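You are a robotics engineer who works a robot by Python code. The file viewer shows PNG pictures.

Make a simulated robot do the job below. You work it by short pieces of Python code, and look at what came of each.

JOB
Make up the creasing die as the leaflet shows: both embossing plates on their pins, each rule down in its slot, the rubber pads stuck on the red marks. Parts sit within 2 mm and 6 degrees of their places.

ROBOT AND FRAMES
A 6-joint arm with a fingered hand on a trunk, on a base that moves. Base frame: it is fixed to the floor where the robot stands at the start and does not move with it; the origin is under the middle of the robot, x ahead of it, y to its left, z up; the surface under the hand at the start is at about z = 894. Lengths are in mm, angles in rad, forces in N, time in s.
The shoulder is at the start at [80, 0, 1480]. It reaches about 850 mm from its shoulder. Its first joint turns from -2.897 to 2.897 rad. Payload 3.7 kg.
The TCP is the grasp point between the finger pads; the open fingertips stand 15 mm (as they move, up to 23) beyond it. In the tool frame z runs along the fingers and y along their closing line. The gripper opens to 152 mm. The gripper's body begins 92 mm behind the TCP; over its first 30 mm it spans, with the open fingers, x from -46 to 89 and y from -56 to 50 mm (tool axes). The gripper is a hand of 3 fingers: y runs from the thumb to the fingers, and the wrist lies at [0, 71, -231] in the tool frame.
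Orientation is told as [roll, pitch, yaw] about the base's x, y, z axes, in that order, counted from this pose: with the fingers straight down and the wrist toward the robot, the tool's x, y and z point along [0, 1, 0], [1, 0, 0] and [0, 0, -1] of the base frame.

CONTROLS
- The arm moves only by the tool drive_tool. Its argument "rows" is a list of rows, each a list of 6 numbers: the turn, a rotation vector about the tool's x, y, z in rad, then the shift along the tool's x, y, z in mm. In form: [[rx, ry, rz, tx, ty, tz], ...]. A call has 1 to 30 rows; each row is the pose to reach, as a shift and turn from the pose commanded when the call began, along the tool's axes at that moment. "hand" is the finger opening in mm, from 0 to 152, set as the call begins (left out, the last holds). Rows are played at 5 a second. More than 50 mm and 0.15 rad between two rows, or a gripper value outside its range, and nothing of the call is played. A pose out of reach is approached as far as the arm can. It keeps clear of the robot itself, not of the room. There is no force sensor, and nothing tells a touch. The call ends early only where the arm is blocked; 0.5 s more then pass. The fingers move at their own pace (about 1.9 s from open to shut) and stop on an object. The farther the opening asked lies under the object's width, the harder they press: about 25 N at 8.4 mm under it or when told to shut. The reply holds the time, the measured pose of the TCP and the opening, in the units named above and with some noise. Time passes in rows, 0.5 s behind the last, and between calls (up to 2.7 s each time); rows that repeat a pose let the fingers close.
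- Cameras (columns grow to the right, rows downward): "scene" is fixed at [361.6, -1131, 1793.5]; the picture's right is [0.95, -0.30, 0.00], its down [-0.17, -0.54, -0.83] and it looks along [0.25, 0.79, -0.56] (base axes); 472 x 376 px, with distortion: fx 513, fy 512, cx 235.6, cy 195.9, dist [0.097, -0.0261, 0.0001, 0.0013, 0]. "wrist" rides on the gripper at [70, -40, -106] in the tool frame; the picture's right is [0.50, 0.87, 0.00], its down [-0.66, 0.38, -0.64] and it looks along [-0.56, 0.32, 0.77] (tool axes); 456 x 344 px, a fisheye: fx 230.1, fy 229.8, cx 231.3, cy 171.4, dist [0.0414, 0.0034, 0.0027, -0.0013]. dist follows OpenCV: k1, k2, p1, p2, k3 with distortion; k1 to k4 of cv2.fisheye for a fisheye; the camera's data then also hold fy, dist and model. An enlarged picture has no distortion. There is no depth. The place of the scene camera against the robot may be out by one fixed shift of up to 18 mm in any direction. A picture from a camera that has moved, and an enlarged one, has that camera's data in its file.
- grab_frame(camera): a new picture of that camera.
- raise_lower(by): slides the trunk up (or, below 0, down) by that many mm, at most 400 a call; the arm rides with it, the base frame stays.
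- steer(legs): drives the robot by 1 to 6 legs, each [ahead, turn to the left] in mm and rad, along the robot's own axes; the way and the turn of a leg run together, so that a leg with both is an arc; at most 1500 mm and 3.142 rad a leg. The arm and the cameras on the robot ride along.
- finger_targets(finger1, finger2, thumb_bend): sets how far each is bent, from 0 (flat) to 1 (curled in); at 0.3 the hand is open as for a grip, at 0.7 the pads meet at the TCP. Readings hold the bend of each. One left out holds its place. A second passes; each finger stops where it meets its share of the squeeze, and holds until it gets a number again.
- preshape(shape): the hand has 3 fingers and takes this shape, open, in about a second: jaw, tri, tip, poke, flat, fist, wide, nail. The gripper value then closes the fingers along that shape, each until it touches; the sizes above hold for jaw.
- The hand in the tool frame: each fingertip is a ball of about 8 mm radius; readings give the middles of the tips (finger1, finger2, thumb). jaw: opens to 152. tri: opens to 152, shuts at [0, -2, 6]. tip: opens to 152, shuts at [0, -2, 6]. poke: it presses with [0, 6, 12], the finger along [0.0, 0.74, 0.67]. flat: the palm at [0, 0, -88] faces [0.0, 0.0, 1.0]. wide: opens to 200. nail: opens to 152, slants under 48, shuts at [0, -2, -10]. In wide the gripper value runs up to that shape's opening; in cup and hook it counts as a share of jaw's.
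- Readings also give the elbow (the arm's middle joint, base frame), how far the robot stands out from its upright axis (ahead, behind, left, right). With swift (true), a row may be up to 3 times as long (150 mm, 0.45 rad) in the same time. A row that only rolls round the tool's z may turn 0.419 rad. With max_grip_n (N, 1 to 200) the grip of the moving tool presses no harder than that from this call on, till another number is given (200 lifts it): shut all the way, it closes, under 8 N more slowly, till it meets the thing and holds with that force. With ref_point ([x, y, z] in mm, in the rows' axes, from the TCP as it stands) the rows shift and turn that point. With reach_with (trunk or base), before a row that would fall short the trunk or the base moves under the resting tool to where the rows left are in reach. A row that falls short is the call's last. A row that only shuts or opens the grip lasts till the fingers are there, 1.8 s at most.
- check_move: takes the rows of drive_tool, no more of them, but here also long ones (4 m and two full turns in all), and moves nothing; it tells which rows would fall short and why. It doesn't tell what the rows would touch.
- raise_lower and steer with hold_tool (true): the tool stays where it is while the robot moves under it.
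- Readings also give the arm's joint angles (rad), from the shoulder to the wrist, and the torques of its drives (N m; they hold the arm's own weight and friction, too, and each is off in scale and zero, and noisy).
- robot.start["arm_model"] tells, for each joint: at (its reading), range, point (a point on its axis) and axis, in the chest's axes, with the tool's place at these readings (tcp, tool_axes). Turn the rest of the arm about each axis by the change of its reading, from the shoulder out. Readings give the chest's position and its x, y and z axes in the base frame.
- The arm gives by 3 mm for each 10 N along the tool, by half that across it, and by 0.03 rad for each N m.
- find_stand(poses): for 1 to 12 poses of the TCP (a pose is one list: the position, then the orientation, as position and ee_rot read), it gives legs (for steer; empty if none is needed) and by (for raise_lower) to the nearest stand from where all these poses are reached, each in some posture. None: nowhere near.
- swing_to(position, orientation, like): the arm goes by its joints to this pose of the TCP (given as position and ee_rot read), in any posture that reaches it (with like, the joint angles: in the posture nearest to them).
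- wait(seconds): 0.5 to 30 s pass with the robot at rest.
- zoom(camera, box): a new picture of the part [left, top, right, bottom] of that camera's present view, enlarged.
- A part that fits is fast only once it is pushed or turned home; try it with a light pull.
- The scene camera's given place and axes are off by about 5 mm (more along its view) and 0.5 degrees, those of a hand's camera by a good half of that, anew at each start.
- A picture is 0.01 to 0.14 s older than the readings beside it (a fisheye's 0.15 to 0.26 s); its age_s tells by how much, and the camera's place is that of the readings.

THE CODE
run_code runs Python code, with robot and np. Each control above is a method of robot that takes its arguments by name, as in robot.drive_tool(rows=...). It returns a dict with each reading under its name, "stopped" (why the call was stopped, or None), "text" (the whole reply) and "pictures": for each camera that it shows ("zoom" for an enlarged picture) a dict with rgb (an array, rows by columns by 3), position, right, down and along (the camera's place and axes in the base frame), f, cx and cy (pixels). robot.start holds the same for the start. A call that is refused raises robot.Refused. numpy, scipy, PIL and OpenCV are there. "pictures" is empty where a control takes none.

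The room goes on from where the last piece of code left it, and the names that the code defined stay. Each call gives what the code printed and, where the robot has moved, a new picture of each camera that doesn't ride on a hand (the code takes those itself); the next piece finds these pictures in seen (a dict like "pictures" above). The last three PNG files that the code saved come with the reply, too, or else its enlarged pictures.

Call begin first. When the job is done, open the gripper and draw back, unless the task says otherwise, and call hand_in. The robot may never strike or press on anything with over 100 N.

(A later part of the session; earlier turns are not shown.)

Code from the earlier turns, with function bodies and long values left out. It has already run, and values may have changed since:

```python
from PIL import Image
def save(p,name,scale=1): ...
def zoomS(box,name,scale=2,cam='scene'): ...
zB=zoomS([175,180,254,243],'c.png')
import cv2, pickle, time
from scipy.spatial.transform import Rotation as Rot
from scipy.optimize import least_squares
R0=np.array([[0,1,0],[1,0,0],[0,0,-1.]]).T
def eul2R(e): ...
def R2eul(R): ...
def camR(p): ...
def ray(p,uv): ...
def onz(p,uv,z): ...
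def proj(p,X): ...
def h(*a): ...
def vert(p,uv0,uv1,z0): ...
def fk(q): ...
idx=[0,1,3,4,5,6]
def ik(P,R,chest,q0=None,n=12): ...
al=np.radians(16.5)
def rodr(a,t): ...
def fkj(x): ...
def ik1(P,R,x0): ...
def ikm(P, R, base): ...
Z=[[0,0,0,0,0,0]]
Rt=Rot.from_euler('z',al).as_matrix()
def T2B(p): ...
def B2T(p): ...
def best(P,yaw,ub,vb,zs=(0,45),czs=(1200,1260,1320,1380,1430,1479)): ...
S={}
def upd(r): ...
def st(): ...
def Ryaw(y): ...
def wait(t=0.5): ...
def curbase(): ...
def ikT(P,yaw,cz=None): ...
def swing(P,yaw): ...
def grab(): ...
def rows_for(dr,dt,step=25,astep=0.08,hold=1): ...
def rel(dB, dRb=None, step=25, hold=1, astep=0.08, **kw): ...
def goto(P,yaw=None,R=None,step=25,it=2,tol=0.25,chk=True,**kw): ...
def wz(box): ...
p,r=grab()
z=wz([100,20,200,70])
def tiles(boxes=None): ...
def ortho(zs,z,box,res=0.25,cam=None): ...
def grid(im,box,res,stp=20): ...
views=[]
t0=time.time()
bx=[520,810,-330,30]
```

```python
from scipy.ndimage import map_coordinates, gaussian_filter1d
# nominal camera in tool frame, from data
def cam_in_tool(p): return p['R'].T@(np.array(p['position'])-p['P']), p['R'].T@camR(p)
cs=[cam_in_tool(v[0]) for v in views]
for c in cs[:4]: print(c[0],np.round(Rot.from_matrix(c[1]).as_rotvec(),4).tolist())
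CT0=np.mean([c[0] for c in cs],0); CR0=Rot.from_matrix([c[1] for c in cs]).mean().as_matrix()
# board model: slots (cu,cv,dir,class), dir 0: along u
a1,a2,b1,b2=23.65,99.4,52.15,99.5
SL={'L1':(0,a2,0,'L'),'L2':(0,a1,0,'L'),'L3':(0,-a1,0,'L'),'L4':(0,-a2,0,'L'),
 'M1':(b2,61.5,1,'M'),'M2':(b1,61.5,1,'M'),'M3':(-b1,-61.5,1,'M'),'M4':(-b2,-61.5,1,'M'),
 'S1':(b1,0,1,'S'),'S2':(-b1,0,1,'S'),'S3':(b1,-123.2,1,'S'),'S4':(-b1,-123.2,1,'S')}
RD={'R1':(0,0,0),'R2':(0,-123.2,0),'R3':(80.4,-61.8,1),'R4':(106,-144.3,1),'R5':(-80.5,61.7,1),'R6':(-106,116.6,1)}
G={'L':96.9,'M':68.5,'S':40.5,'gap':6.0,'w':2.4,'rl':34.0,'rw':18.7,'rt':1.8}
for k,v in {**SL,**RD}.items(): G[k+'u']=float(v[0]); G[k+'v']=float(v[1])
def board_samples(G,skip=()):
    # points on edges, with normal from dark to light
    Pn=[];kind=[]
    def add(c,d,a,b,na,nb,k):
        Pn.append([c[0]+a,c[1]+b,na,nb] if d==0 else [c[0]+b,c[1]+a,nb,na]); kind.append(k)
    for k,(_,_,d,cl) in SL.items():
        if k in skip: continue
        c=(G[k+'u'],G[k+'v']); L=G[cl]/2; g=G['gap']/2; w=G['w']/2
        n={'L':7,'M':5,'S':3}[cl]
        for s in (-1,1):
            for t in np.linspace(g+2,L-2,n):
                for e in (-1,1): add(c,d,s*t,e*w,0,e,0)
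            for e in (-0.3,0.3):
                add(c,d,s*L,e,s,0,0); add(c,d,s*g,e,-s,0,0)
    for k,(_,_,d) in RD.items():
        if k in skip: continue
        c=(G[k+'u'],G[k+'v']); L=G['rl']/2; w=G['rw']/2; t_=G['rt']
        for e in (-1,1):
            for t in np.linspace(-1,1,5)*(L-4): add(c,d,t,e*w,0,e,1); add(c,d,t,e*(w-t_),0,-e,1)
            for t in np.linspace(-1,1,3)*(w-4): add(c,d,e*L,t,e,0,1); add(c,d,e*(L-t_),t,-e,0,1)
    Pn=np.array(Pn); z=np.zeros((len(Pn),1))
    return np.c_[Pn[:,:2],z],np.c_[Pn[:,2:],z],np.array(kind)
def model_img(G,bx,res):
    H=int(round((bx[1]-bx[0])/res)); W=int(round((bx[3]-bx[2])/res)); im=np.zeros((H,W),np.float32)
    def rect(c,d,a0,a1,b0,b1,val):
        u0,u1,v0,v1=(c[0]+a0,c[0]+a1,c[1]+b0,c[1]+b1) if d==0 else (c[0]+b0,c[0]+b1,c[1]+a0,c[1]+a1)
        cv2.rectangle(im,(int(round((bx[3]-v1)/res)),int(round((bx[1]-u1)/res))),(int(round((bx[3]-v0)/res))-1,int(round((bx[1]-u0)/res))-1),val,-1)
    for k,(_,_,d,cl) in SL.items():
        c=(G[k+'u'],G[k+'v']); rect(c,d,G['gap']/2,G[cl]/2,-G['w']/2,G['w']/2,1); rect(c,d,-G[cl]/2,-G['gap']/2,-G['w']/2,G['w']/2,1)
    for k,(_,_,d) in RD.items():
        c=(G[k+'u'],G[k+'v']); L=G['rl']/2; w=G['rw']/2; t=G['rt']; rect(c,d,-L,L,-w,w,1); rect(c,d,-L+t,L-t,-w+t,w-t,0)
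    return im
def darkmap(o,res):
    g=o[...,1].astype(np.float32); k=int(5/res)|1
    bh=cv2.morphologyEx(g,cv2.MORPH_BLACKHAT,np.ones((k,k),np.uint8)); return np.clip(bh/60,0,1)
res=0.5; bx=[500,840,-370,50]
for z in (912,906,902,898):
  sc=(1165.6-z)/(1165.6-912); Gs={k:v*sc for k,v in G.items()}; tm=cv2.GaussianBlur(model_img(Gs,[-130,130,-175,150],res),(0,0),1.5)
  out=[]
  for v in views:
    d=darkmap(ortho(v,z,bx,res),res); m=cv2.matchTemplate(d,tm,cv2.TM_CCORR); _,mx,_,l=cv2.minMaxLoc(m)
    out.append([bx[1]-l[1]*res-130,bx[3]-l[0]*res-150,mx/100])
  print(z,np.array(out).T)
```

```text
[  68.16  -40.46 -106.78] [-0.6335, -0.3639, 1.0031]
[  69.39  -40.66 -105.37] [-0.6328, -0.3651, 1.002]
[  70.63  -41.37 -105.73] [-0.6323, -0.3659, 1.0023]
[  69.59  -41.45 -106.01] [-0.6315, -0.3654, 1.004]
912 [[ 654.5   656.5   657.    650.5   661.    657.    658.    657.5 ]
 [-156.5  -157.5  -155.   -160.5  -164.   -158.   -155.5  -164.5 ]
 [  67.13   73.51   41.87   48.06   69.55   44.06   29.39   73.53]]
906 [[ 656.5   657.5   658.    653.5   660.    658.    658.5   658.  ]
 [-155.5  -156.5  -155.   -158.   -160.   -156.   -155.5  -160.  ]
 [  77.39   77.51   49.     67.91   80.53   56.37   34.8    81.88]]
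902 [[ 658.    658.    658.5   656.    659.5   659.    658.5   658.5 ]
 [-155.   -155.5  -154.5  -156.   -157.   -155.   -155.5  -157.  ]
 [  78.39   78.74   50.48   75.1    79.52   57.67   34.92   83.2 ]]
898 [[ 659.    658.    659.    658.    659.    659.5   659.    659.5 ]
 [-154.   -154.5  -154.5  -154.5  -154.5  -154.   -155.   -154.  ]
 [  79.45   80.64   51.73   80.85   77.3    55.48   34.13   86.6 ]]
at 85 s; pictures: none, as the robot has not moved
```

```python
sc=(1165.6-898)/(1165.6-912); G={k:v*sc for k,v in G.items()}
def bR(b): return Rot.from_euler('z',al).as_matrix()@Rot.from_rotvec(b[3:6]).as_matrix()
def b2w(b,X): return np.atleast_2d(X)@bR(b).T+T2B(b[:3])
def pin(p,C,Rc,X):
    c=(X-C)@Rc; return c[:,:2]/c[:,2:]*p['f']+[p['cx'],p['cy']]
def chan(p):
    if 'g' not in p:
        a=np.asarray(p['rgb'],np.float32); p['g']=a[...,1].copy(); p['teal']=cv2.dilate(((a[...,1]>a[...,0]+3)).astype(np.uint8),np.ones((5,5),np.uint8))
    return p['g']
def find_edges(p,C,Rc,X,N,rng,thr=22):
    g=chan(p); H,W=g.shape
    uv=pin(p,C,Rc,X); n=pin(p,C,Rc,X+0.1*N)-uv
    Tn=np.cross([0,0,1.],N); t=pin(p,C,Rc,X+0.1*Tn)-uv; t/=np.linalg.norm(t,axis=1,keepdims=True)
    nn=np.c_[-t[:,1],t[:,0]]; s=(nn*n).sum(1); nn*=np.sign(s)[:,None]; ppm=np.abs(s)*10
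    out=[]
    for i in np.where((uv[:,0]>6)&(uv[:,0]<W-7)&(uv[:,1]>6)&(uv[:,1]<H-7)&((X-C)@Rc[:,2]>0))[0]:
        r=max(2.5,rng*ppm[i]); ss=np.arange(-r-1,r+1.01,0.25)
        pts=uv[i]+ss[:,None]*nn[i]
        if pts.min()<1 or pts[:,0].max()>W-2 or pts[:,1].max()>H-2: continue
        if p['teal'][pts[:,1].astype(int),pts[:,0].astype(int)].any(): continue
        pr=np.mean([map_coordinates(g,[pts[:,1]+k*t[i,1],pts[:,0]+k*t[i,0]],order=1) for k in (-1,0,1)],0)
        d=gaussian_filter1d(pr,2.5,order=1,mode='nearest')*4; j=4+np.argmax(d[4:-4])
        if d[j]<thr or j==4 or j==len(d)-5: continue
        o=0.5*(d[j-1]-d[j+1])/(d[j-1]-2*d[j]+d[j+1]+1e-9)
        out.append([i,*(uv[i]+(ss[j]+0.25*o)*nn[i]),*nn[i],ppm[i]])
    return np.array(out).reshape(-1,6)
def pnp(zs,C,Rc,X,N,rngs=(2.0,1.0,0.6),prior=None):
    for rng in rngs:
        E=[find_edges(p,C,Rc,X,N,rng,thr=12) for p in zs]
        def f(x):
            C2=C+x[:3]; R2=Rot.from_rotvec(x[3:]/200).as_matrix()@Rc
            r=[((pin(p,C2,R2,X[e[:,0].astype(int)])-e[:,1:3])*e[:,3:5]).sum(1) for p,e in zip(zs,E) if len(e)]
            return np.concatenate(r+[x*(0.02 if prior is None else prior)])
        o=least_squares(f,np.zeros(6),loss='cauchy',f_scale=0.5*rng)
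        C=C+o.x[:3]; Rc=Rot.from_rotvec(o.x[3:]/200).as_matrix()@Rc
    return C,Rc,E,np.median(np.abs(o.fun)),len(o.fun)
B=np.array([658.8,-154.4,898,0,0,0.])
def bs(B,G,skip=()):
    X,N,k=board_samples(G,skip); return b2w(B,X),N@bR(B).T
cams=[]
for v in views:
    C,Rc,E,m,n=pnp(v,np.array(v[0]['position']),camR(v[0]),*bs(B,G)); cams.append([C,Rc,E]); print(B2T(C-v[0]['position']),m,n)
keys=[k for k in G if k not in('R1u','R1v','R2u','L1v')]
for it in range(2):
    def f(x):
        G2=dict(G); G2.update({k:G[k]+x[i] for i,k in enumerate(keys)}); X,N=bs(B,G2); r=[x[:len(keys)]*0.05]
        for j,(v,(C,Rc,E)) in enumerate(zip(views,cams)):
            y=x[len(keys)+6*j:][:6]; C2=C+y[:3]; R2=Rot.from_rotvec(y[3:]/200).as_matrix()@Rc
            r+=[((pin(p,C2,R2,X[e[:,0].astype(int)])-e[:,1:3])*e[:,3:5]).sum(1) for p,e in zip(v,E) if len(e)]
        return np.concatenate(r)
    o=least_squares(f,np.zeros(len(keys)+6*len(views)),loss='cauchy',f_scale=0.4,max_nfev=15)
    G.update({k:G[k]+o.x[i] for i,k in enumerate(keys)}); print('med',np.median(np.abs(o.fun)))
    for j,v in enumerate(views):
        C,Rc,E,m,n=pnp(v,cams[j][0],cams[j][1],*bs(B,G),rngs=(0.8,0.6)); cams[j]=[C,Rc,E]
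print({k:round(float(v),2) for k,v in G.items()})
for v,(C,Rc,E) in zip(views,cams):
    p=v[0]; print('vs given',B2T(C-p['position']),Rot.from_matrix(camR(p).T@Rc).as_rotvec()*1000,' in tool',p['R'].T@(C-p['P']),Rot.from_matrix(CR0.T@p['R'].T@Rc).as_rotvec()*1000)
```

```text
[ 0.46  0.22 -0.96] 0.22587091222055064 485
[ 1.16  0.56 -0.07] 0.229758445780825 517
[ 0.38  0.51 -0.93] 0.23680594524872706 343
[ 1.5  -0.21 -0.33] 0.21669594317859164 558
[ 0.79  1.34 -1.78] 0.24469603401501588 493
[ 0.25  0.53 -1.67] 0.18484912656731614 381
[ 1.12  1.59 -1.93] 0.2198680170874438 227
[ 0.48  0.06 -1.01] 0.18729407747084786 507
med 0.05419453494738309
med 0.052570769948126095
{'L': 102.54, 'M': 72.57, 'S': 42.61, 'gap': 6.13, 'w': 2.45, 'rl': 35.95, 'rw': 19.96, 'rt': 1.98, 'L1u': -0.01, 'L1v': 104.89, 'L2u': -0.02, 'L2v': 24.97, 'L3u': -0.02, 'L3v': -24.97, 'L4u': -0.02, 'L4v': -104.89, 'M1u': 104.87, 'M1v': 64.9, 'M2u': 54.93, 'M2v': 64.91, 'M3u': -54.96, 'M3v': -64.94, 'M4u': -104.87, 'M4v': -64.94, 'S1u': 54.92, 'S1v': -0.01, 'S2u': -54.96, 'S2v': -0.01, 'S3u': 54.93, 'S3v': -129.85, 'S4u': -54.95, 'S4v': -129.85, 'R1u': 0.0, 'R1v': 0.0, 'R2u': 0.0, 'R2v': -129.87, 'R3u': 84.91, 'R3v': -64.94, 'R4u': 111.89, 'R4v': -151.84, 'R5u': -84.92, 'R5v': 64.92, 'R6u': -111.9, 'R6v': 122.87}
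vs given [ 0.51  0.   -1.11] [ 0.42  2.17 -2.95]  in tool [  67.65  -40.45 -105.67] [-0.17  3.02 -1.96]
vs given [ 1.17  0.29 -0.32] [ 0.2   2.06 -0.85]  in tool [  68.18  -40.59 -105.04] [-0.44  2.08 -1.34]
vs given [ 0.53  0.17 -1.11] [-0.27  2.85 -1.61]  in tool [  70.08  -41.5  -104.63] [-0.87  1.93 -2.15]
vs given [ 1.62 -0.36 -0.51] [ 0.04  4.26 -2.76]  in tool [  67.93  -41.53 -105.5 ] [ 0.47  2.87 -1.77]
vs given [ 0.66  1.43 -1.88] [ 0.47  2.8  -1.23]  in tool [  68.2   -39.63 -104.22] [ 0.46  2.32 -2.59]
vs given [ 0.26  0.38 -1.88] [-0.01  3.18 -2.01]  in tool [  70.95  -39.74 -105.02] [ 0.45  1.64 -1.62]
vs given [ 1.27  1.36 -2.02] [ 1.37  2.84 -0.48]  in tool [  68.27  -39.68 -104.65] [ 1.25  4.38 -1.42]
vs given [ 0.51  0.12 -1.17] [-0.96  2.68 -2.39]  in tool [  68.66  -40.95 -105.23] [ 0.09  4.61 -1.44]
at 85 s; pictures: none, as the robot has not moved
```

```python
for k in G:
    if k[-1] in 'uv' and len(k)==3: G[k]=float(np.round(G[k]*1.0011))
G.update(L=102.65,M=72.65,S=42.65,gap=6.1,w=2.47,rl=36.0,rw=20.0,rt=2.0)
B=np.array([658.0,-154.7,898.0,0,0,0.])
for j,v in enumerate(views):
    C,Rc,E,m,n=pnp(v,cams[j][0]+T2B([-0.8,-0.3,0.2]),cams[j][1],*bs(B,G),rngs=(0.8,0.6)); cams[j]=[C,Rc,E]
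A=np.array([np.r_[v[0]['R'].T@(C-v[0]['P']),Rot.from_matrix(CR0.T@v[0]['R'].T@Rc).as_rotvec()*1000,B2T(C-v[0]['position'])] for v,(C,Rc,E) in zip(views,cams)]); print(A,A.mean(0))
CT=A[:,:3].mean(0); CR=CR0@Rot.from_rotvec(A[:,3:6].mean(0)/1000).as_matrix()
dRc=Rot.from_matrix([camR(v[0]).T@Rc for v,(C,Rc,E) in zip(views,cams)]).mean().as_matrix()
def tcp_of(C,Rc):
    R=Rc@CR.T; return C-R@CT,R
def descr(P,R):
    e=Rot.from_matrix(Rt.T@R@R0.T).as_euler('xyz'); return np.r_[B2T(P),np.degrees(e[0]),np.degrees(e[1]),np.degrees(e[2])%360]
SKIP=set()
def locate(boxes=([120,20,240,140],[222,20,342,140],[160,100,300,240]),zs=None,rngs=(2.5,1.0,0.6),model=None):
    if zs is None: zs=tiles(boxes)
    X,N=bs(B,G,SKIP) if model is None else model
    C,Rc,E,m,n=pnp(zs,np.array(zs[0]['position']),camR(zs[0])@dRc,X,N,rngs=rngs)
    S['zs']=zs; S['C']=C; S['Rc']=Rc; S['fit']=(round(m,3),n); S['vP'],S['vR']=tcp_of(C,Rc)
    return descr(S['vP'],S['vR'])
goto([658,-130,950],90,it=1); wait(1.0)
d0=locate(); print(d0,S['fit'],descr(S['P'],S['R']))
cum=np.zeros(3)
for d in [(0,0,0),(0.3,0,0),(0.3,0,0),(0.5,0,0),(0.5,0,0),(-0.3,0,0),(-0.3,0,0),(-0.5,0,0),(-0.5,0,0),(-0.5,0,0),(0,0.3,0),(0,0.3,0),(0,0.5,0),(0,0.5,0),(0,-0.5,0),(0,-0.5,0),(0,-0.5,0),(0,0,-1),(0,0,-1),(0,0,-3)]:
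    rel(d,hold=3); cum+=d; dd=locate(); print(cum,'vis',dd-d0,'read',descr(S['P'],S['R'])-d0,S['fit'])
```

```text
[[  68.52  -40.8  -105.89   -0.24    3.04   -1.94   -0.36   -0.35   -0.89]
 [  69.08  -40.83 -105.32   -0.59    2.09   -1.3     0.33   -0.1    -0.05]
 [  70.96  -41.36 -104.84   -1.03    1.9    -2.17   -0.3    -0.16   -0.89]
 [  68.73  -42.08 -105.74    0.6     2.92   -1.71    0.74   -0.77   -0.27]
 [  69.07  -39.51 -104.43    0.43    2.37   -2.51   -0.08    0.96   -1.67]
 [  71.65  -39.18 -105.23    0.52    1.64   -1.6    -0.57    0.05   -1.67]
 [  69.13  -39.84 -104.83    0.98    4.33   -1.47    0.44    1.05   -1.84]
 [  69.57  -40.64 -105.47    0.03    4.61   -1.4    -0.32   -0.38   -0.94]] [  69.59  -40.53 -105.22    0.09    2.86   -1.76   -0.01    0.04   -1.03]
[ 657.97 -131.91  949.12    0.28   -0.01   90.28] (np.float64(0.098), 303) [ 658.01 -132.34  948.4     0.4     0.     90.36]
[0. 0. 0.] vis [-0.05  0.05 -0.06  0.01  0.    0.  ] read [ 0.07 -0.33 -0.72  0.13  0.01  0.07] (np.float64(0.098), 302)
[0.3 0.  0. ] vis [ 0.61  0.92 -0.12 -0.    0.    0.  ] read [ 0.61  0.45 -0.82  0.13  0.01  0.07] (np.float64(0.099), 302)
[0.6 0.  0. ] vis [ 0.52  0.85 -0.13  0.   -0.01  0.  ] read [ 0.61  0.45 -0.82  0.13  0.01  0.07] (np.float64(0.106), 302)
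[1.1 0.  0. ] vis [ 1.19  1.76 -0.22 -0.    0.    0.  ] read [ 1.7   2.   -0.32  0.13  0.01  0.07] (np.float64(0.096), 299)
[1.6 0.  0. ] vis [ 2.06  1.   -0.27  0.   -0.   -0.01] read [ 1.64  0.77 -0.62  0.13  0.01  0.07] (np.float64(0.097), 300)
[1.3 0.  0. ] vis [ 1.21  1.69 -0.2  -0.    0.    0.01] read [ 1.69  1.28 -1.62  0.13  0.01  0.07] (np.float64(0.094), 299)
[1. 0. 0.] vis [ 1.27  1.6  -0.27  0.   -0.    0.  ] read [ 1.69  1.28 -1.52  0.13  0.01  0.07] (np.float64(0.094), 298)
[0.5 0.  0. ] vis [ 0.11  2.41  0.24  0.   -0.01  0.02] read [-0.17  2.76  1.18  0.13  0.01  0.07] (np.float64(0.099), 300)
[0. 0. 0.] vis [ 0.19  2.31  0.28  0.   -0.01  0.01] read [-0.1   2.64  1.28  0.13  0.01  0.07] (np.float64(0.102), 300)
[-0.5  0.   0. ] vis [ 0.17  2.32  0.27  0.01 -0.01  0.01] read [-0.1   2.64  1.28  0.13  0.01  0.07] (np.float64(0.099), 301)
[-0.5  0.3  0. ] vis [ 0.18  2.34  0.28  0.01 -0.01  0.01] read [-0.1   2.64  1.28  0.13  0.01  0.07] (np.float64(0.101), 301)
[-0.5  0.6  0. ] vis [ 0.19  2.32  0.28  0.01 -0.01  0.01] read [-0.1   2.64  1.28  0.13  0.01  0.07] (np.float64(0.099), 301)
[-0.5  1.1  0. ] vis [-0.71  2.97  0.15  0.   -0.    0.01] read [-1.07  3.24  0.08  0.13  0.01  0.07] (np.float64(0.098), 303)
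[-0.5  1.6  0. ] vis [-0.6   2.87  0.19  0.01 -0.01  0.01] read [-1.    3.12  0.18  0.13  0.01  0.07] (np.float64(0.101), 304)
[-0.5  1.1  0. ] vis [-0.62  2.86  0.18  0.01 -0.01  0.01] read [-1.1   3.14  0.18  0.13  0.01  0.07] (np.float64(0.096), 304)
[-0.5  0.6  0. ] vis [-0.61  2.86  0.18  0.01 -0.01  0.01] read [-1.1   3.14  0.18  0.13  0.01  0.07] (np.float64(0.1), 304)
[-0.5  0.1  0. ] vis [-1.17  1.91  0.1   0.01 -0.01  0.01] read [-1.69  1.86 -0.22  0.13  0.01  0.07] (np.float64(0.092), 304)
[-0.5  0.1 -1. ] vis [-1.13  1.95 -1.    0.01 -0.01 -0.  ] read [-0.19  1.62 -1.52  0.13  0.01  0.07] (np.float64(0.094), 302)
[-0.5  0.1 -2. ] vis [-1.17  1.95 -0.98  0.01 -0.    0.  ] read [-0.19  1.62 -1.52  0.13  0.01  0.07] (np.float64(0.094), 302)
[-0.5  0.1 -5. ] vis [ 0.5   2.29 -4.07  0.01  0.   -0.  ] read [-0.24  2.16 -5.02  0.13  0.01  0.07] (np.float64(0.097), 297)
at 107 s; pictures: scene, 219_zoom.png, 220_zoom.png, 221_zoom.png
```

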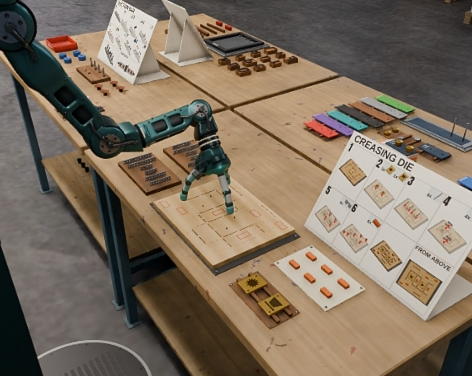

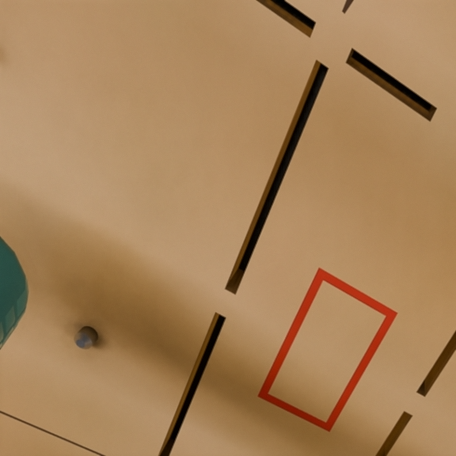

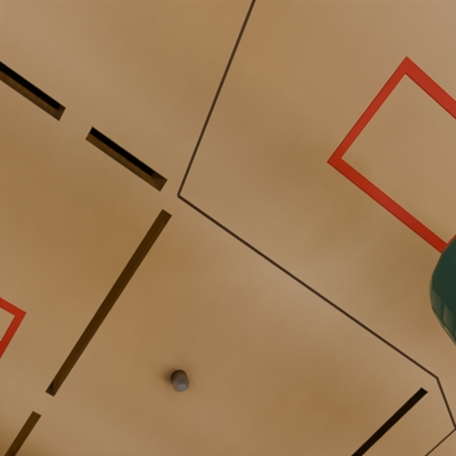

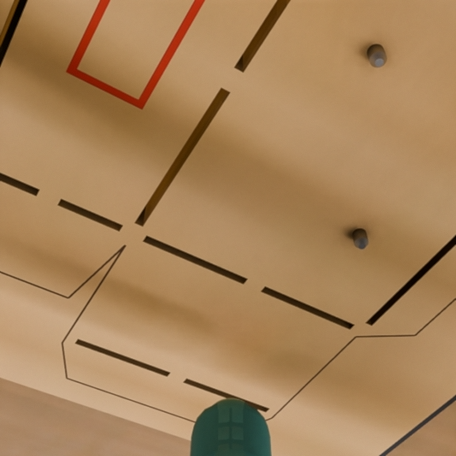

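```python
def loc1(): return locate(boxes=([140,20,320,200],))
d0=loc1(); r0=descr(S['P'],S['R']); cum=np.zeros(3)
e1=np.array([0.6,0.8,0]); e2=np.array([0.8,-0.6,0]); E12=np.array([e1,e2,[0,0,1]])
for d in [0.3*e1]*14+[-0.3*e1]*14:
    rel(d,hold=1); cum+=d; dd=loc1(); print(E12@cum,'vis',E12@(dd-d0)[:3],(dd-d0)[3:],'read',E12@(descr(S['P'],S['R'])-r0)[:3],S['r']['joint angles'])
cum=0
for a in [0.1]*8+[-0.1]*8:
    rel([0,0,0],[0,0,np.radians(a)],hold=1); cum+=a; dd=loc1(); print('%.1f'%cum,'vis',E12@(dd-d0)[:3],(dd-d0)[3:],'read',(descr(S['P'],S['R'])-r0)[3:])
Image.new('RGB',(8,8)).save('a.png')
```

```text
[0.3 0.  0. ] vis [-0.13 -0.11 -0.02] [-0.   -0.    0.01] read [ 0.39 -0.68  0.1 ] [0.061, 0.37, 0.0, 1.34, -0.7, -1.639, -1.719]
[0.6 0.  0. ] vis [-0.16 -1.16 -0.06] [0.01 0.01 0.01] read [1.3  0.05 0.6 ] [0.061, 0.374, 0.0, 1.335, -0.7, -1.637, -1.717]
[0.9 0.  0. ] vis [-0.19 -0.19 -1.34] [ 0.02 -0.    0.02] read [ 0.6  -0.12 -0.1 ] [0.063, 0.374, 0.0, 1.333, -0.7, -1.635, -1.716]
[1.2 0.  0. ] vis [-0.12 -0.09 -0.73] [-0.01 -0.    0.01] read [ 0.6  -0.12 -0.1 ] [0.063, 0.374, 0.0, 1.333, -0.7, -1.635, -1.717]
[ 1.5 -0.   0. ] vis [-0.12 -0.09 -0.75] [-0.   -0.01  0.01] read [ 1.79 -0.35 -0.3 ] [0.059, 0.375, 0.0, 1.33, -0.7, -1.635, -1.714]
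[ 1.8 -0.   0. ] vis [ 0.96 -0.16 -0.85] [ 0.01 -0.01  0.02] read [ 1.92 -0.29 -0.3 ] [0.059, 0.375, 0.0, 1.33, -0.7, -1.635, -1.714]
[ 2.1 -0.   0. ] vis [ 0.87 -0.09 -0.81] [-0.01 -0.    0.01] read [ 1.83 -0.25 -0.3 ] [0.059, 0.375, 0.0, 1.33, -0.7, -1.635, -1.714]
[ 2.4 -0.   0. ] vis [ 0.89 -0.12 -0.83] [-0.01  0.    0.01] read [ 1.92 -0.29 -0.3 ] [0.059, 0.375, 0.0, 1.33, -0.7, -1.635, -1.714]
[ 2.7 -0.   0. ] vis [ 1.16 -0.16 -0.92] [ 0. -0.  0.] read [ 2.55 -0.31 -0.6 ] [0.058, 0.377, 0.0, 1.326, -0.7, -1.635, -1.712]
[ 3. -0.  0.] vis [ 1.94 -0.18 -0.89] [ 0.   -0.    0.02] read [ 2.49 -0.18 -0.5 ] [0.058, 0.377, 0.0, 1.326, -0.7, -1.635, -1.712]
[ 3.3 -0.   0. ] vis [ 1.89 -0.36 -0.83] [-0.02 -0.01  0.  ] read [ 1.96 -1.05  0.5 ] [0.056, 0.375, 0.0, 1.332, -0.7, -1.637, -1.712]
[ 3.6 -0.   0. ] vis [ 1.9  -1.1  -0.96] [-0.   -0.01  0.02] read [ 1.96 -1.05  0.4 ] [0.058, 0.375, 0.0, 1.33, -0.7, -1.637, -1.712]
[ 3.9 -0.   0. ] vis [ 1.86 -1.08 -0.96] [-0.   -0.    0.01] read [ 1.96 -1.05  0.4 ] [0.058, 0.375, 0.0, 1.33, -0.7, -1.637, -1.712]
[ 4.2 -0.   0. ] vis [ 1.88 -1.05 -0.92] [-0.    0.    0.01] read [ 1.96 -1.05  0.4 ] [0.058, 0.375, 0.0, 1.33, -0.7, -1.637, -1.712]
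[ 3.9 -0.   0. ] vis [ 1.87 -1.07 -0.93] [-0.   -0.01  0.01] read [ 1.96 -1.05  0.4 ] [0.058, 0.375, 0.0, 1.33, -0.7, -1.637, -1.712]
[ 3.6 -0.   0. ] vis [ 1.86 -1.07 -0.94] [-0.01 -0.01  0.01] read [ 1.96 -1.05  0.4 ] [0.058, 0.375, 0.0, 1.33, -0.7, -1.637, -1.712]
[ 3.3 -0.   0. ] vis [ 1.86 -1.07 -0.93] [-0.01 -0.01  0.01] read [ 1.96 -1.05  0.4 ] [0.058, 0.375, 0.0, 1.33, -0.7, -1.637, -1.712]
[ 3. -0.  0.] vis [ 1.87 -1.07 -0.95] [-0.01 -0.    0.01] read [ 1.96 -1.05  0.4 ] [0.058, 0.375, 0.0, 1.33, -0.7, -1.637, -1.712]
[ 2.7 -0.   0. ] vis [ 2.03 -0.19 -0.1 ] [-0.03 -0.01  0.02] read [ 2.66 -0.88  0.5 ] [0.058, 0.377, 0.0, 1.33, -0.7, -1.637, -1.712]
[ 2.4 -0.   0. ] vis [ 1.49 -0.53 -0.58] [ 0.   -0.    0.02] read [1.6  0.58 0.6 ] [0.059, 0.375, 0.0, 1.332, -0.7, -1.635, -1.714]
[2.1 0.  0. ] vis [ 0.85 -0.35 -0.67] [-0.01 -0.01  0.01] read [1.7  0.54 0.6 ] [0.059, 0.375, 0.0, 1.332, -0.7, -1.637, -1.714]
[1.8 0.  0. ] vis [ 0.42 -0.29 -0.62] [-0.01 -0.01  0.01] read [0.17 0.47 0.7 ] [0.061, 0.374, 0.0, 1.333, -0.7, -1.635, -1.717]
[1.5 0.  0. ] vis [-0.13 -0.35 -0.77] [-0.01 -0.    0.01] read [0.23 0.34 0.6 ] [0.061, 0.374, 0.0, 1.333, -0.7, -1.635, -1.717]
[1.2 0.  0. ] vis [-0.12 -0.33 -0.73] [-0.01 -0.    0.01] read [0.23 0.34 0.6 ] [0.061, 0.374, 0.0, 1.333, -0.7, -1.635, -1.717]
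[0.9 0.  0. ] vis [-0.12 -0.3  -0.73] [-0.01  0.    0.01] read [0.27 0.43 0.6 ] [0.061, 0.374, 0.0, 1.333, -0.7, -1.635, -1.717]
[0.6 0.  0. ] vis [-0.11 -0.31 -0.73] [-0.    0.    0.01] read [0.23 0.34 0.6 ] [0.061, 0.374, 0.0, 1.333, -0.7, -1.635, -1.717]
[0.3 0.  0. ] vis [-0.14 -0.31 -0.69] [-0.01 -0.01  0.01] read [-0.49 -1.31  0.1 ] [0.063, 0.368, 0.0, 1.34, -0.7, -1.637, -1.719]
[0. 0. 0.] vis [-1.31 -1.32 -0.81] [-0.   -0.01  0.  ] read [-0.45 -1.22  0.1 ] [0.063, 0.368, 0.0, 1.34, -0.7, -1.637, -1.719]
0.1 vis [-1.22 -1.25 -0.79] [-0.01 -0.01  0.01] read [0. 0. 0.]
0.2 vis [-1.17 -1.17 -0.76] [-0.   -0.01  0.01] read [0. 0. 0.]
0.3 vis [-1.18 -1.2  -0.78] [ 0.   -0.    0.01] read [0. 0. 0.]
0.4 vis [-1.19 -1.22 -0.78] [-0.   -0.    0.01] read [0. 0. 0.]
0.5 vis [-1.17 -1.24 -0.79] [-0.    0.    0.01] read [0.06 0.   0.4 ]
0.6 vis [-1.21 -1.24  0.12] [0.01 0.   0.52] read [0.06 0.   0.4 ]
0.7 vis [-1.19 -1.2  -0.32] [-0.01  0.    0.51] read [0.06 0.   0.4 ]
0.8 vis [-1.21 -1.19 -1.  ] [-0.01 -0.01  0.51] read [0.06 0.   0.4 ]
0.7 vis [-1.22 -1.2  -1.01] [-0.01 -0.01  0.51] read [0.06 0.   0.4 ]
0.6 vis [-1.22 -1.19 -1.01] [ 0.   -0.01  0.51] read [0.06 0.   0.4 ]
0.5 vis [-1.24 -1.2  -0.09] [ 0.01 -0.01  0.51] read [0.06 0.   0.4 ]
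0.4 vis [-1.21 -1.13 -0.55] [-0.01  0.    0.51] read [0.06 0.   0.4 ]
0.3 vis [-1.19 -1.13 -1.21] [-0.03 -0.01  0.25] read [-0.    0.   -0.06]
0.2 vis [-1.16 -0.96 -1.2 ] [-0.02 -0.01  0.  ] read [-0.    0.   -0.06]
0.1 vis [-1.17 -0.98 -1.21] [-0.01 -0.    0.  ] read [-0.    0.   -0.06]
0.0 vis [-1.17 -1.   -0.81] [-0.01 -0.    0.  ] read [-0.    0.   -0.06]
at 130 s; pictures: scene, a.png
```

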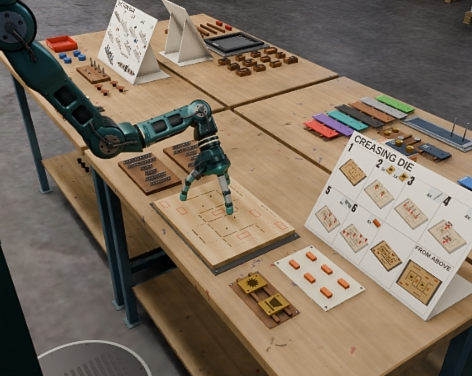

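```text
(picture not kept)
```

```python
def nopic(): Image.new('RGB',(8,8)).save('a.png')
robot.drive_tool(rows=Z*8,hand=10)
goto([658,-155,920],90,it=1); wait(1)
BX=([140,10,230,120],[230,10,320,120],[100,0,360,260])
d=locate(BX); print(d,S['fit'],S['r']['fingertips'])
cz=d[2]
for k in range(6):
    dz=-1.5 if k else -(d[2]-916.5)
    rel([0,0,dz],hold=3); cz+=dz; d=locate(BX); print('cmd %.1f'%cz,d,descr(S['P'],S['R'])[:3],S['fit'],S['r']['fingertips'],S['r']['joint torques'])
    if d[2]-cz>2.0: break
save(S['zs'][2],'a.png',2)
C=proj(robot.start['pictures']['scene'],T2B([668,-150,915]))[0]; zoomS([int(C[0])-40,int(C[1])-36,int(C[0])+39,int(C[1])+27],'b.png')
rel([0,0,30]); st()
```

```text
[ 658.51 -155.46  919.59    0.05   -0.4    89.84] (np.float64(0.135), 246) [[12.5, 7.2, 6.5], [-11.3, 5.2, 6.2], [0.4, -13.5, 6.5]]
cmd 916.5 [ 658.5  -155.52  916.43    0.07   -0.4    89.84] [ 657.8  -154.17  917.4 ] (np.float64(0.152), 233) [[12.5, 7.2, 6.5], [-11.3, 5.2, 6.2], [0.4, -13.5, 6.5]] [0.4, 14.67, 1.89, 7.25, -0.59, -0.02, -0.04]
cmd 915.0 [ 658.51 -155.44  915.06    0.04   -0.39   89.86] [ 658.23 -155.55  914.5 ] (np.float64(0.144), 229) [[12.5, 7.2, 6.5], [-11.3, 5.2, 6.2], [0.4, -13.5, 6.5]] [0.23, 13.77, 1.6, 6.69, -0.6, -0.1, -0.03]
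cmd 913.5 [ 658.03 -155.19  914.64   -0.03   -0.37   89.84] [ 657.78 -155.31  914.1 ] (np.float64(0.142), 229) [[11.3, 7.0, 5.7], [-11.1, 7.5, 5.8], [0.4, -13.5, 6.5]] [-1.06, 12.66, 1.12, 5.98, -0.39, -0.06, -0.12]
cmd 912.0 [ 658.07 -155.31  914.59   -0.08   -0.31   89.87] [ 657.8  -155.95  914.1 ] (np.float64(0.146), 231) [[11.3, 7.0, 5.7], [-11.1, 7.5, 5.8], [-0.1, -11.5, 6.1]] [-0.5, 10.83, 1.48, 4.87, 0.08, 0.17, -0.01]
T [ 657.94 -155.47  941.9 ] rp [0.0, -0.003] yawT 89.78 q [ 0.12  0.38  1.32 -0.69 -1.58 -1.75] cz 1478.3 w 10.8 t 140.9
at 141 s; pictures: scene, a.png, b.png
```

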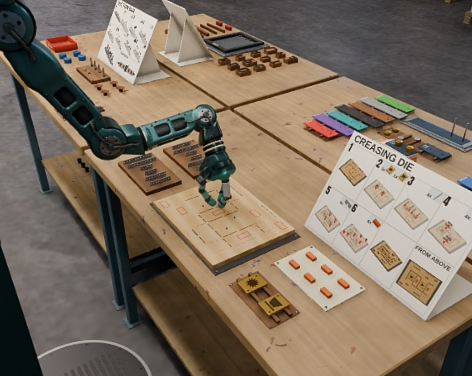

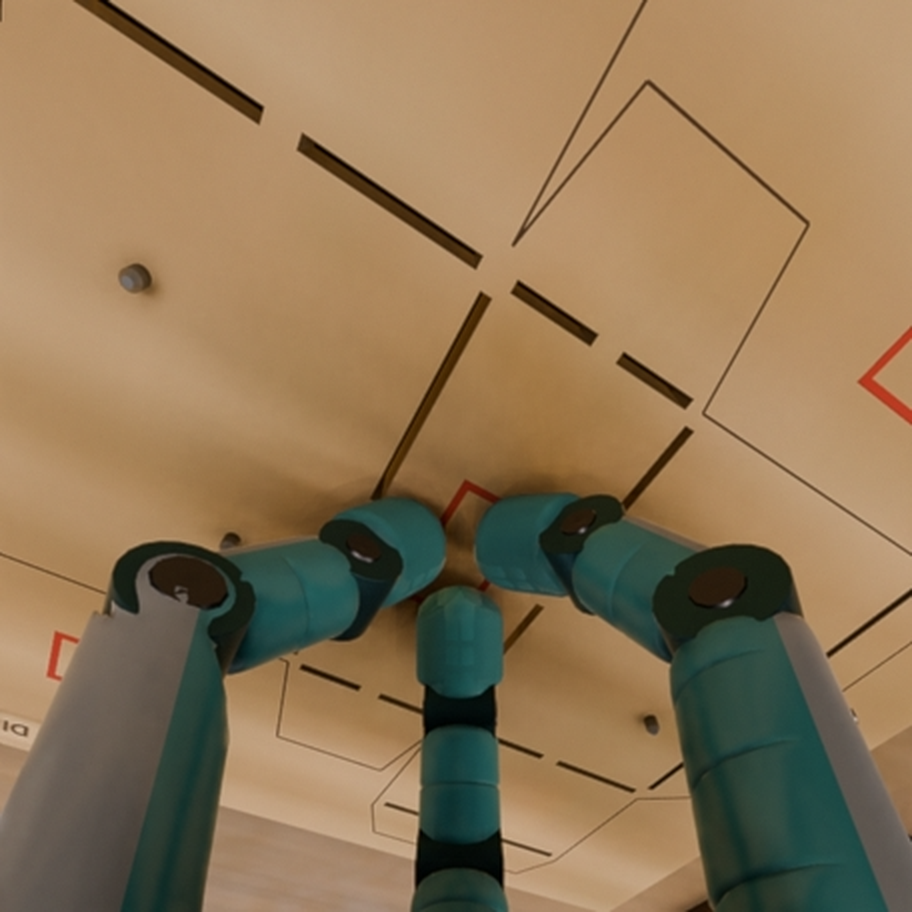

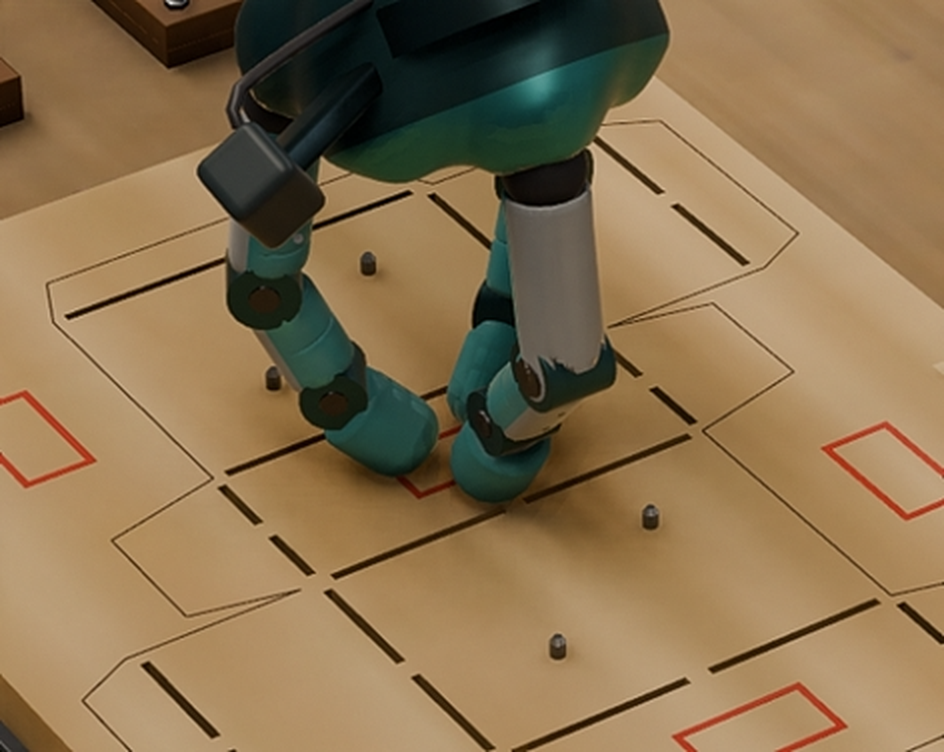

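```python
def trunk(cz):
    by=cz-S['r']['chest position'][2]
    if abs(by)>8: upd(robot.raise_lower(by=float(by),hold_tool=True))
def CAM(p):
    # camera pose from the readings, mount corrected
    q=dict(p); Rc=camR(p)@dRc; q['position']=np.array(p['position'])+[0,0,-1.0]; q['right'],q['down'],q['along']=Rc.T; return q
def setcam(p,C,Rc):
    q=dict(p); q['position']=C; q['right'],q['down'],q['along']=Rc.T; return q
bx=[-50,50,-100,100]; bx=[B[0]+bx[0],B[0]+bx[1],B[1]+bx[2],B[1]+bx[3]]
o=np.mean([ortho([setcam(p,cams[j][0],cams[j][1]) for p in views[j]],898,bx,0.2) for j in (0,1,4,7)],0).astype(np.uint8)
Image.fromarray(grid(o,bx,0.2,10)).save('a.png')
goto([640,-250,1010],90,hand=152,it=1)
trunk(1400); st()
pv=[]
for P,yaw in [([600,-440,990],90),([600,-500,960],90),([590,-440,950],130),([560,-500,980],140)]:
    goto(P,yaw,it=1); wait(1.0); st(); pv.append(tiles())
bx=[500,650,-600,-400]
Image.fromarray(grid(ortho(pv[0],895,bx,0.2,CAM),bx,0.2,10)).save('b.png')
Image.fromarray(grid(ortho(pv[3],895,bx,0.2,CAM),bx,0.2,10)).save('c.png')
```

```text
T [ 640.49 -249.59 1009.5 ] rp [-0.001, 0.003] yawT 90.01 q [ 0.35  0.49  1.69 -0.68 -1.83 -2.22] cz 1403.4 w 151.7 t 144.3
T [ 599.97 -440.96  988.4 ] rp [0.002, -0.001] yawT 90.01 q [ 0.75  0.67  1.27 -0.49 -1.44 -2.39] cz 1402.9 w 151.7 t 147.6
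T [ 600.72 -499.69  961.5 ] rp [0.001, -0.001] yawT 90.01 q [ 0.83  0.82  0.88 -0.49 -1.18 -2.33] cz 1402.9 w 151.7 t 149.6
Traceback (most recent call last):
  File "code20", line 17, in <module>
    goto(P,yaw,it=1); wait(1.0); st(); pv.append(tiles())
    ~~~~^^^^^^^^^^^^
  File "code13", line 19, in goto
    assert m>0.0,('ik',rw,x,m)
           ^^^^^
AssertionError: ('ik', [0.0013080305991109902, -0.0006101233254816179, -0.6979067359319104, 10.692997150384713, 59.68137735985314, 11.570385927816753], array([ 0.86,  0.55,  1.34, -0.01, -1.2 , -3.13]), np.float64(-0.12780727674082337))
at 150 s; pictures: scene, a.png
```

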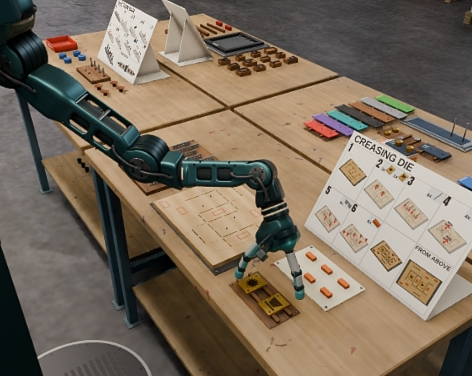

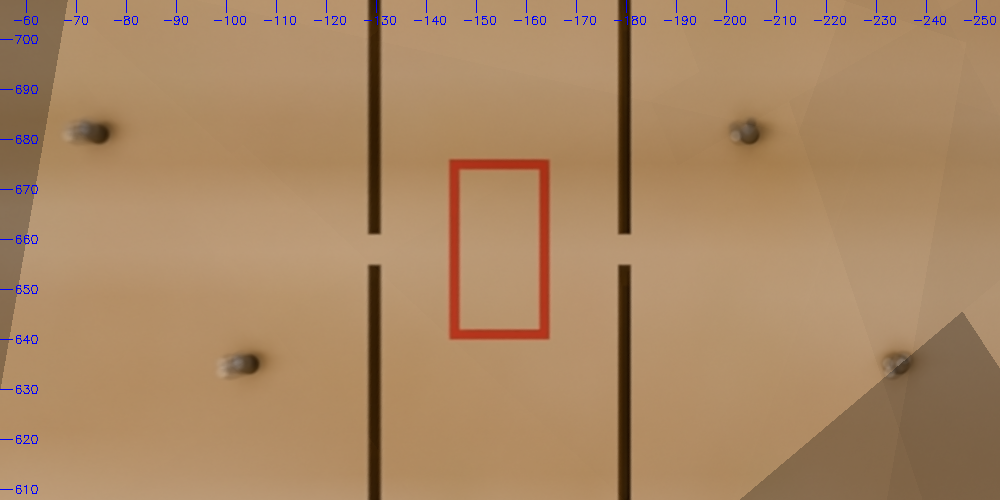

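```python
for P,yaw in [([590,-440,950],110),([560,-500,980],80)]:
    goto(P,yaw,it=1); wait(1.0); st(); pv.append(tiles())
bx=[500,650,-600,-400]
Image.fromarray(grid(ortho(pv[0],895,bx,0.2,CAM),bx,0.2,10)).save('a.png')
Image.fromarray(grid(ortho(pv[1],895,bx,0.2,CAM),bx,0.2,10)).save('b.png')
Image.fromarray(grid(ortho(pv[3],895,bx,0.2,CAM),bx,0.2,10)).save('c.png')
```

```text
T [ 590.   -440.09  949.3 ] rp [0.0, 0.003] yawT 110.01 q [ 0.81  0.56  1.32 -0.28 -1.24 -2.73] cz 1402.9 w 151.7 t 152.1
T [ 558.37 -498.31  980.4 ] rp [-0.001, -0.006] yawT 79.93 q [ 0.87  0.74  1.1  -0.52 -1.38 -2.29] cz 1402.9 w 151.7 t 155.1
at 155 s; pictures: scene, a.png, b.png, c.png
```

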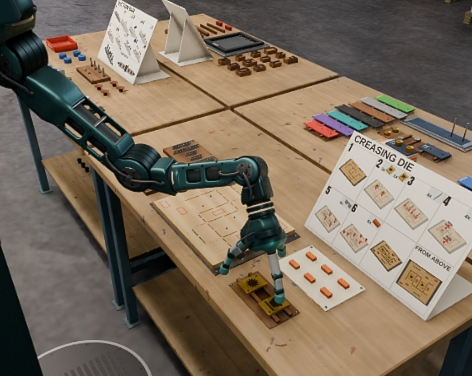

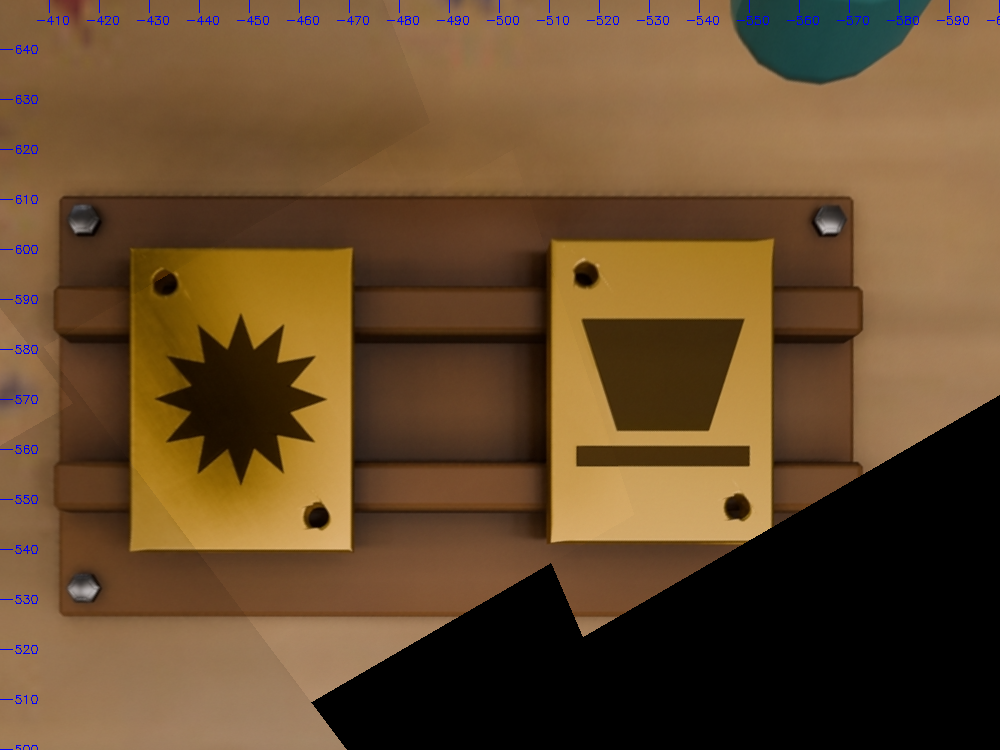

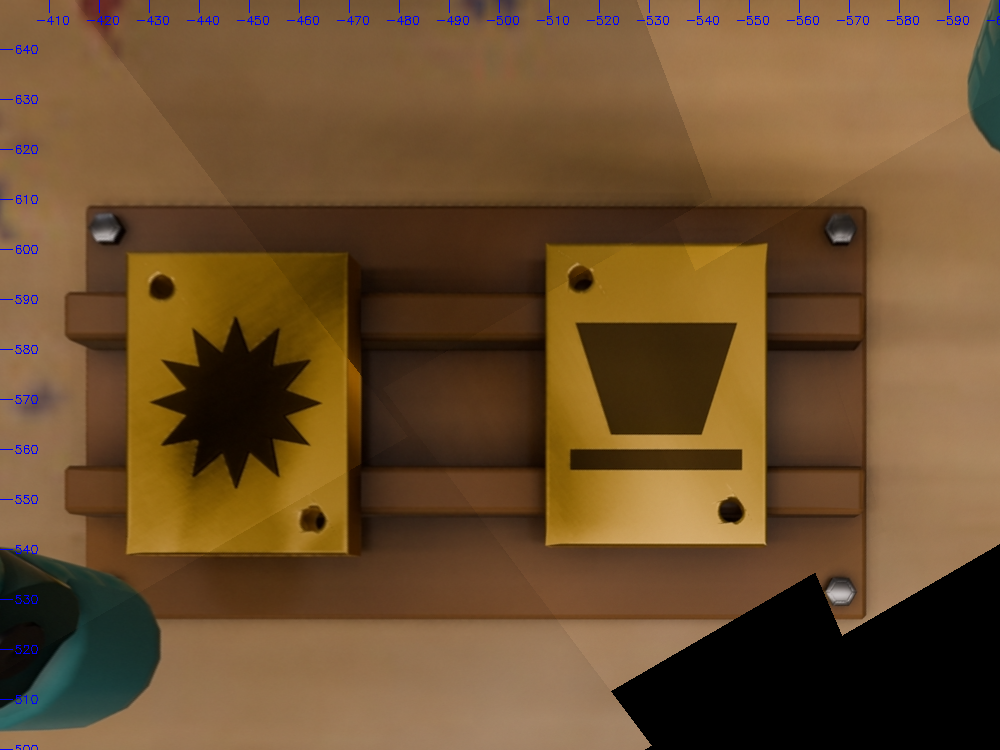

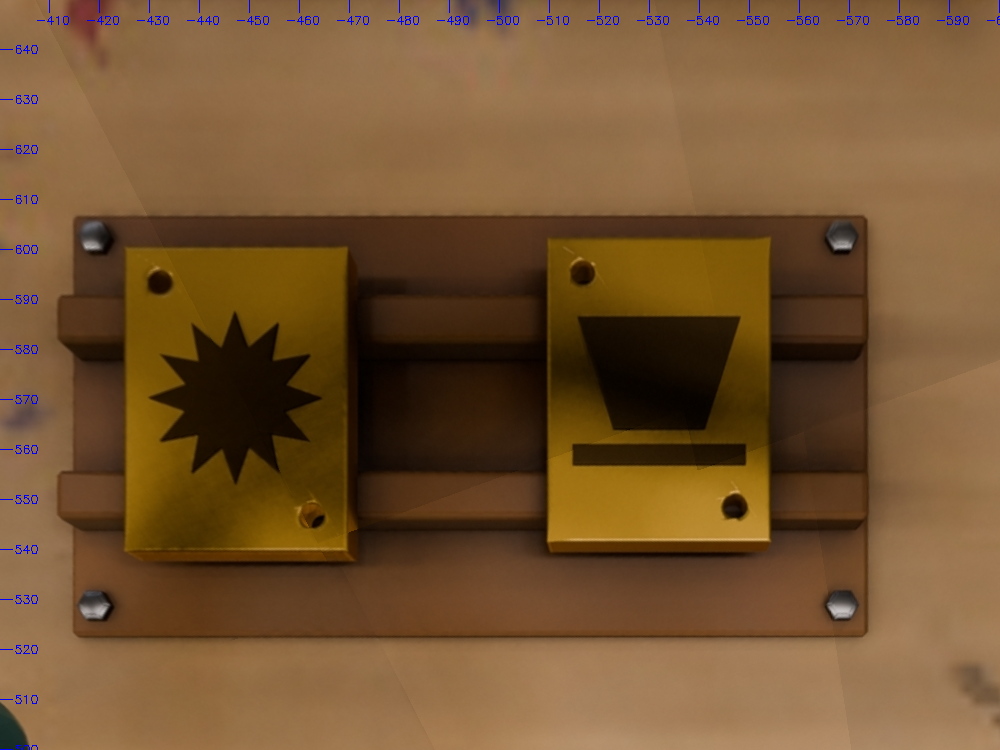

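```python
def poly_samples(Pl,n=3,z=0.0,out=True,m=0.2):
    Pl=np.array(Pl,float); A=0.5*np.sum(Pl[:,0]*np.roll(Pl[:,1],-1)-Pl[:,1]*np.roll(Pl[:,0],-1))
    X=[];N=[]
    for a,b in zip(Pl,np.roll(Pl,-1,0)):
        d=(b-a)/np.linalg.norm(b-a); nn=np.array([d[1],-d[0]])*np.sign(A)*(1 if out else -1)
        for t in np.linspace(m,1-m,n): X.append([*(a+t*(b-a)),z]); N.append([*nn,0])
    return np.array(X),np.array(N)
PG=dict(ro=17.,ri=10.5,ct=14.4,cb=-7.7,cwt=16.,cwb=9.,s0=-10.8,s1=-14.7,sw=17.,pl=30.,pw=22.)
def plate_model(kind,PG):
    parts=[]
    if kind=='star':
        a=np.arange(24)*np.pi/12; r=np.where(np.arange(24)%2==0,PG['ro'],PG['ri']); parts.append(poly_samples(np.c_[r*np.cos(a),r*np.sin(a)],3,m=0.3))
    else:
        g=PG; parts.append(poly_samples([[g['ct'],g['cwt']],[g['ct'],-g['cwt']],[g['cb'],-g['cwb']],[g['cb'],g['cwb']]],10,m=0.1))
        parts.append(poly_samples([[g['s0'],g['sw']],[g['s0'],-g['sw']],[g['s1'],-g['sw']],[g['s1'],g['sw']]],6,m=0.25))
    return np.vstack([p[0] for p in parts]),np.vstack([p[1] for p in parts])
def objfit(zs,cam,pose,model,rngs=(2.0,1.0,0.6),prior=None):
    # pose=(t,R) of the object in the base frame; returns the refined pose, given the camera
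    t,Ro=pose; C,Rc=cam; X,N=model
    C2,R2,E,m,n=pnp(zs,Ro.T@(C-t),Ro.T@Rc,X,N,rngs=rngs,prior=prior)
    Ro2=Rc@R2.T; return (C-Ro2@C2,Ro2),(round(float(m),3),n),(C2,R2,E)
def odescr(pose):
    t,Ro=pose; return np.r_[B2T(t),np.degrees(Rot.from_matrix(Rt.T@Ro).as_euler('xyz'))]
def camof(p): q=CAM(p); return q['position'],camR(q)
PL={'star':(T2B([570,-447.7,896]),Rt),'cup':(T2B([571.6,-532.2,896]),Rt)}
fits=[]
for k in PL:
    for v in pv:
        po,ft,ce=objfit(v,camof(v[0]),PL[k],plate_model(k,PG),rngs=(1.5,1.0,0.6)); print(k,odescr(po),ft); fits.append((k,v,ce))
pk=['ri','cb','cwb','s0','s1','sw','cwt']
def f(x):
    g=dict(PG); g.update({k:PG[k]+x[i] for i,k in enumerate(pk)}); r=[x[:len(pk)]*0.3]
    for j,(k,v,(C,Rc,E)) in enumerate(fits):
        X,N=plate_model(k,g); y=x[len(pk)+6*j:][:6]; C2=C+y[:3]; R2=Rot.from_rotvec(y[3:]/200).as_matrix()@Rc
        r+=[((pin(p,C2,R2,X[e[:,0].astype(int)])-e[:,1:3])*e[:,3:5]).sum(1) for p,e in zip(v,E) if len(e)]
    return np.concatenate(r)
o=least_squares(f,np.zeros(len(pk)+6*len(fits)),loss='cauchy',f_scale=0.4,max_nfev=15); print(dict(zip(pk,np.round(o.x,2))),np.median(np.abs(o.fun)))
PG.update({k:PG[k]+o.x[i] for i,k in enumerate(pk)})
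ims=[]
for k in PL:
    for v in pv:
        po,ft,ce=objfit(v,camof(v[0]),PL[k],plate_model(k,PG),rngs=(1.5,1.0,0.6)); print(k,odescr(po),ft)
        if v is pv[1]:
            C,Rc=Rt@ce[0],Rt@ce[1]; ims.append(grid(ortho([setcam(p,C,Rc) for p in v],0,[-35,35,-27,27],0.1),[-35,35,-27,27],0.1,5))
Image.fromarray(np.hstack(ims)).save('a.png')
print('pin height',vert(zB,h([617,583]),h([617,564]),912))
```

```text
star [ 570.33 -448.05  893.64    0.29   -0.42   -0.05] (0.145, 78)
star [ 569.39 -447.2   894.83    0.58   -0.48   -0.09] (0.197, 117)
star [ 571.84 -447.35  895.8     0.71   -0.48    0.  ] (0.19, 90)
star [ 569.35 -448.    897.03    0.3    -0.22    0.02] (0.201, 94)
cup [ 570.92 -531.94  897.99   -0.92    0.51   -0.15] (0.064, 76)
cup [ 570.34 -531.45  896.8    -0.14   -0.1    -0.1 ] (0.03, 73)
cup [ 572.79 -531.33  898.23   -0.94    0.24   -0.04] (0.091, 77)
cup [ 570.05 -531.85  898.79   -0.11   -0.75    0.06] (0.054, 93)
{'ri': np.float64(-0.46), 'cb': np.float64(-0.11), 'cwb': np.float64(-0.07), 's0': np.float64(0.08), 's1': np.float64(-0.08), 'sw': np.float64(-0.11), 'cwt': np.float64(-0.01)} 0.08953829032646947
star [ 569.41 -448.84  898.25    0.33   -0.35   -0.04] (0.106, 78)
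star [ 568.46 -449.34  898.78    0.44   -0.61   -0.12] (0.184, 118)
star [ 571.03 -448.67  899.64    0.48   -0.62   -0.08] (0.141, 91)
star [ 567.37 -449.8   901.33    0.32   -0.18    0.04] (0.174, 94)
cup [ 570.88 -531.79  898.49   -1.52    1.71   -0.41] (0.04, 76)
cup [ 570.25 -531.48  897.49    0.11    1.45   -0.02] (0.024, 73)
cup [ 572.74 -531.21  898.79   -1.27    1.64   -0.26] (0.062, 77)
cup [ 569.65 -531.81  899.79    0.04    0.33    0.12] (0.054, 93)
pin height 5.6257760602687075
at 155 s; pictures: a.png
```

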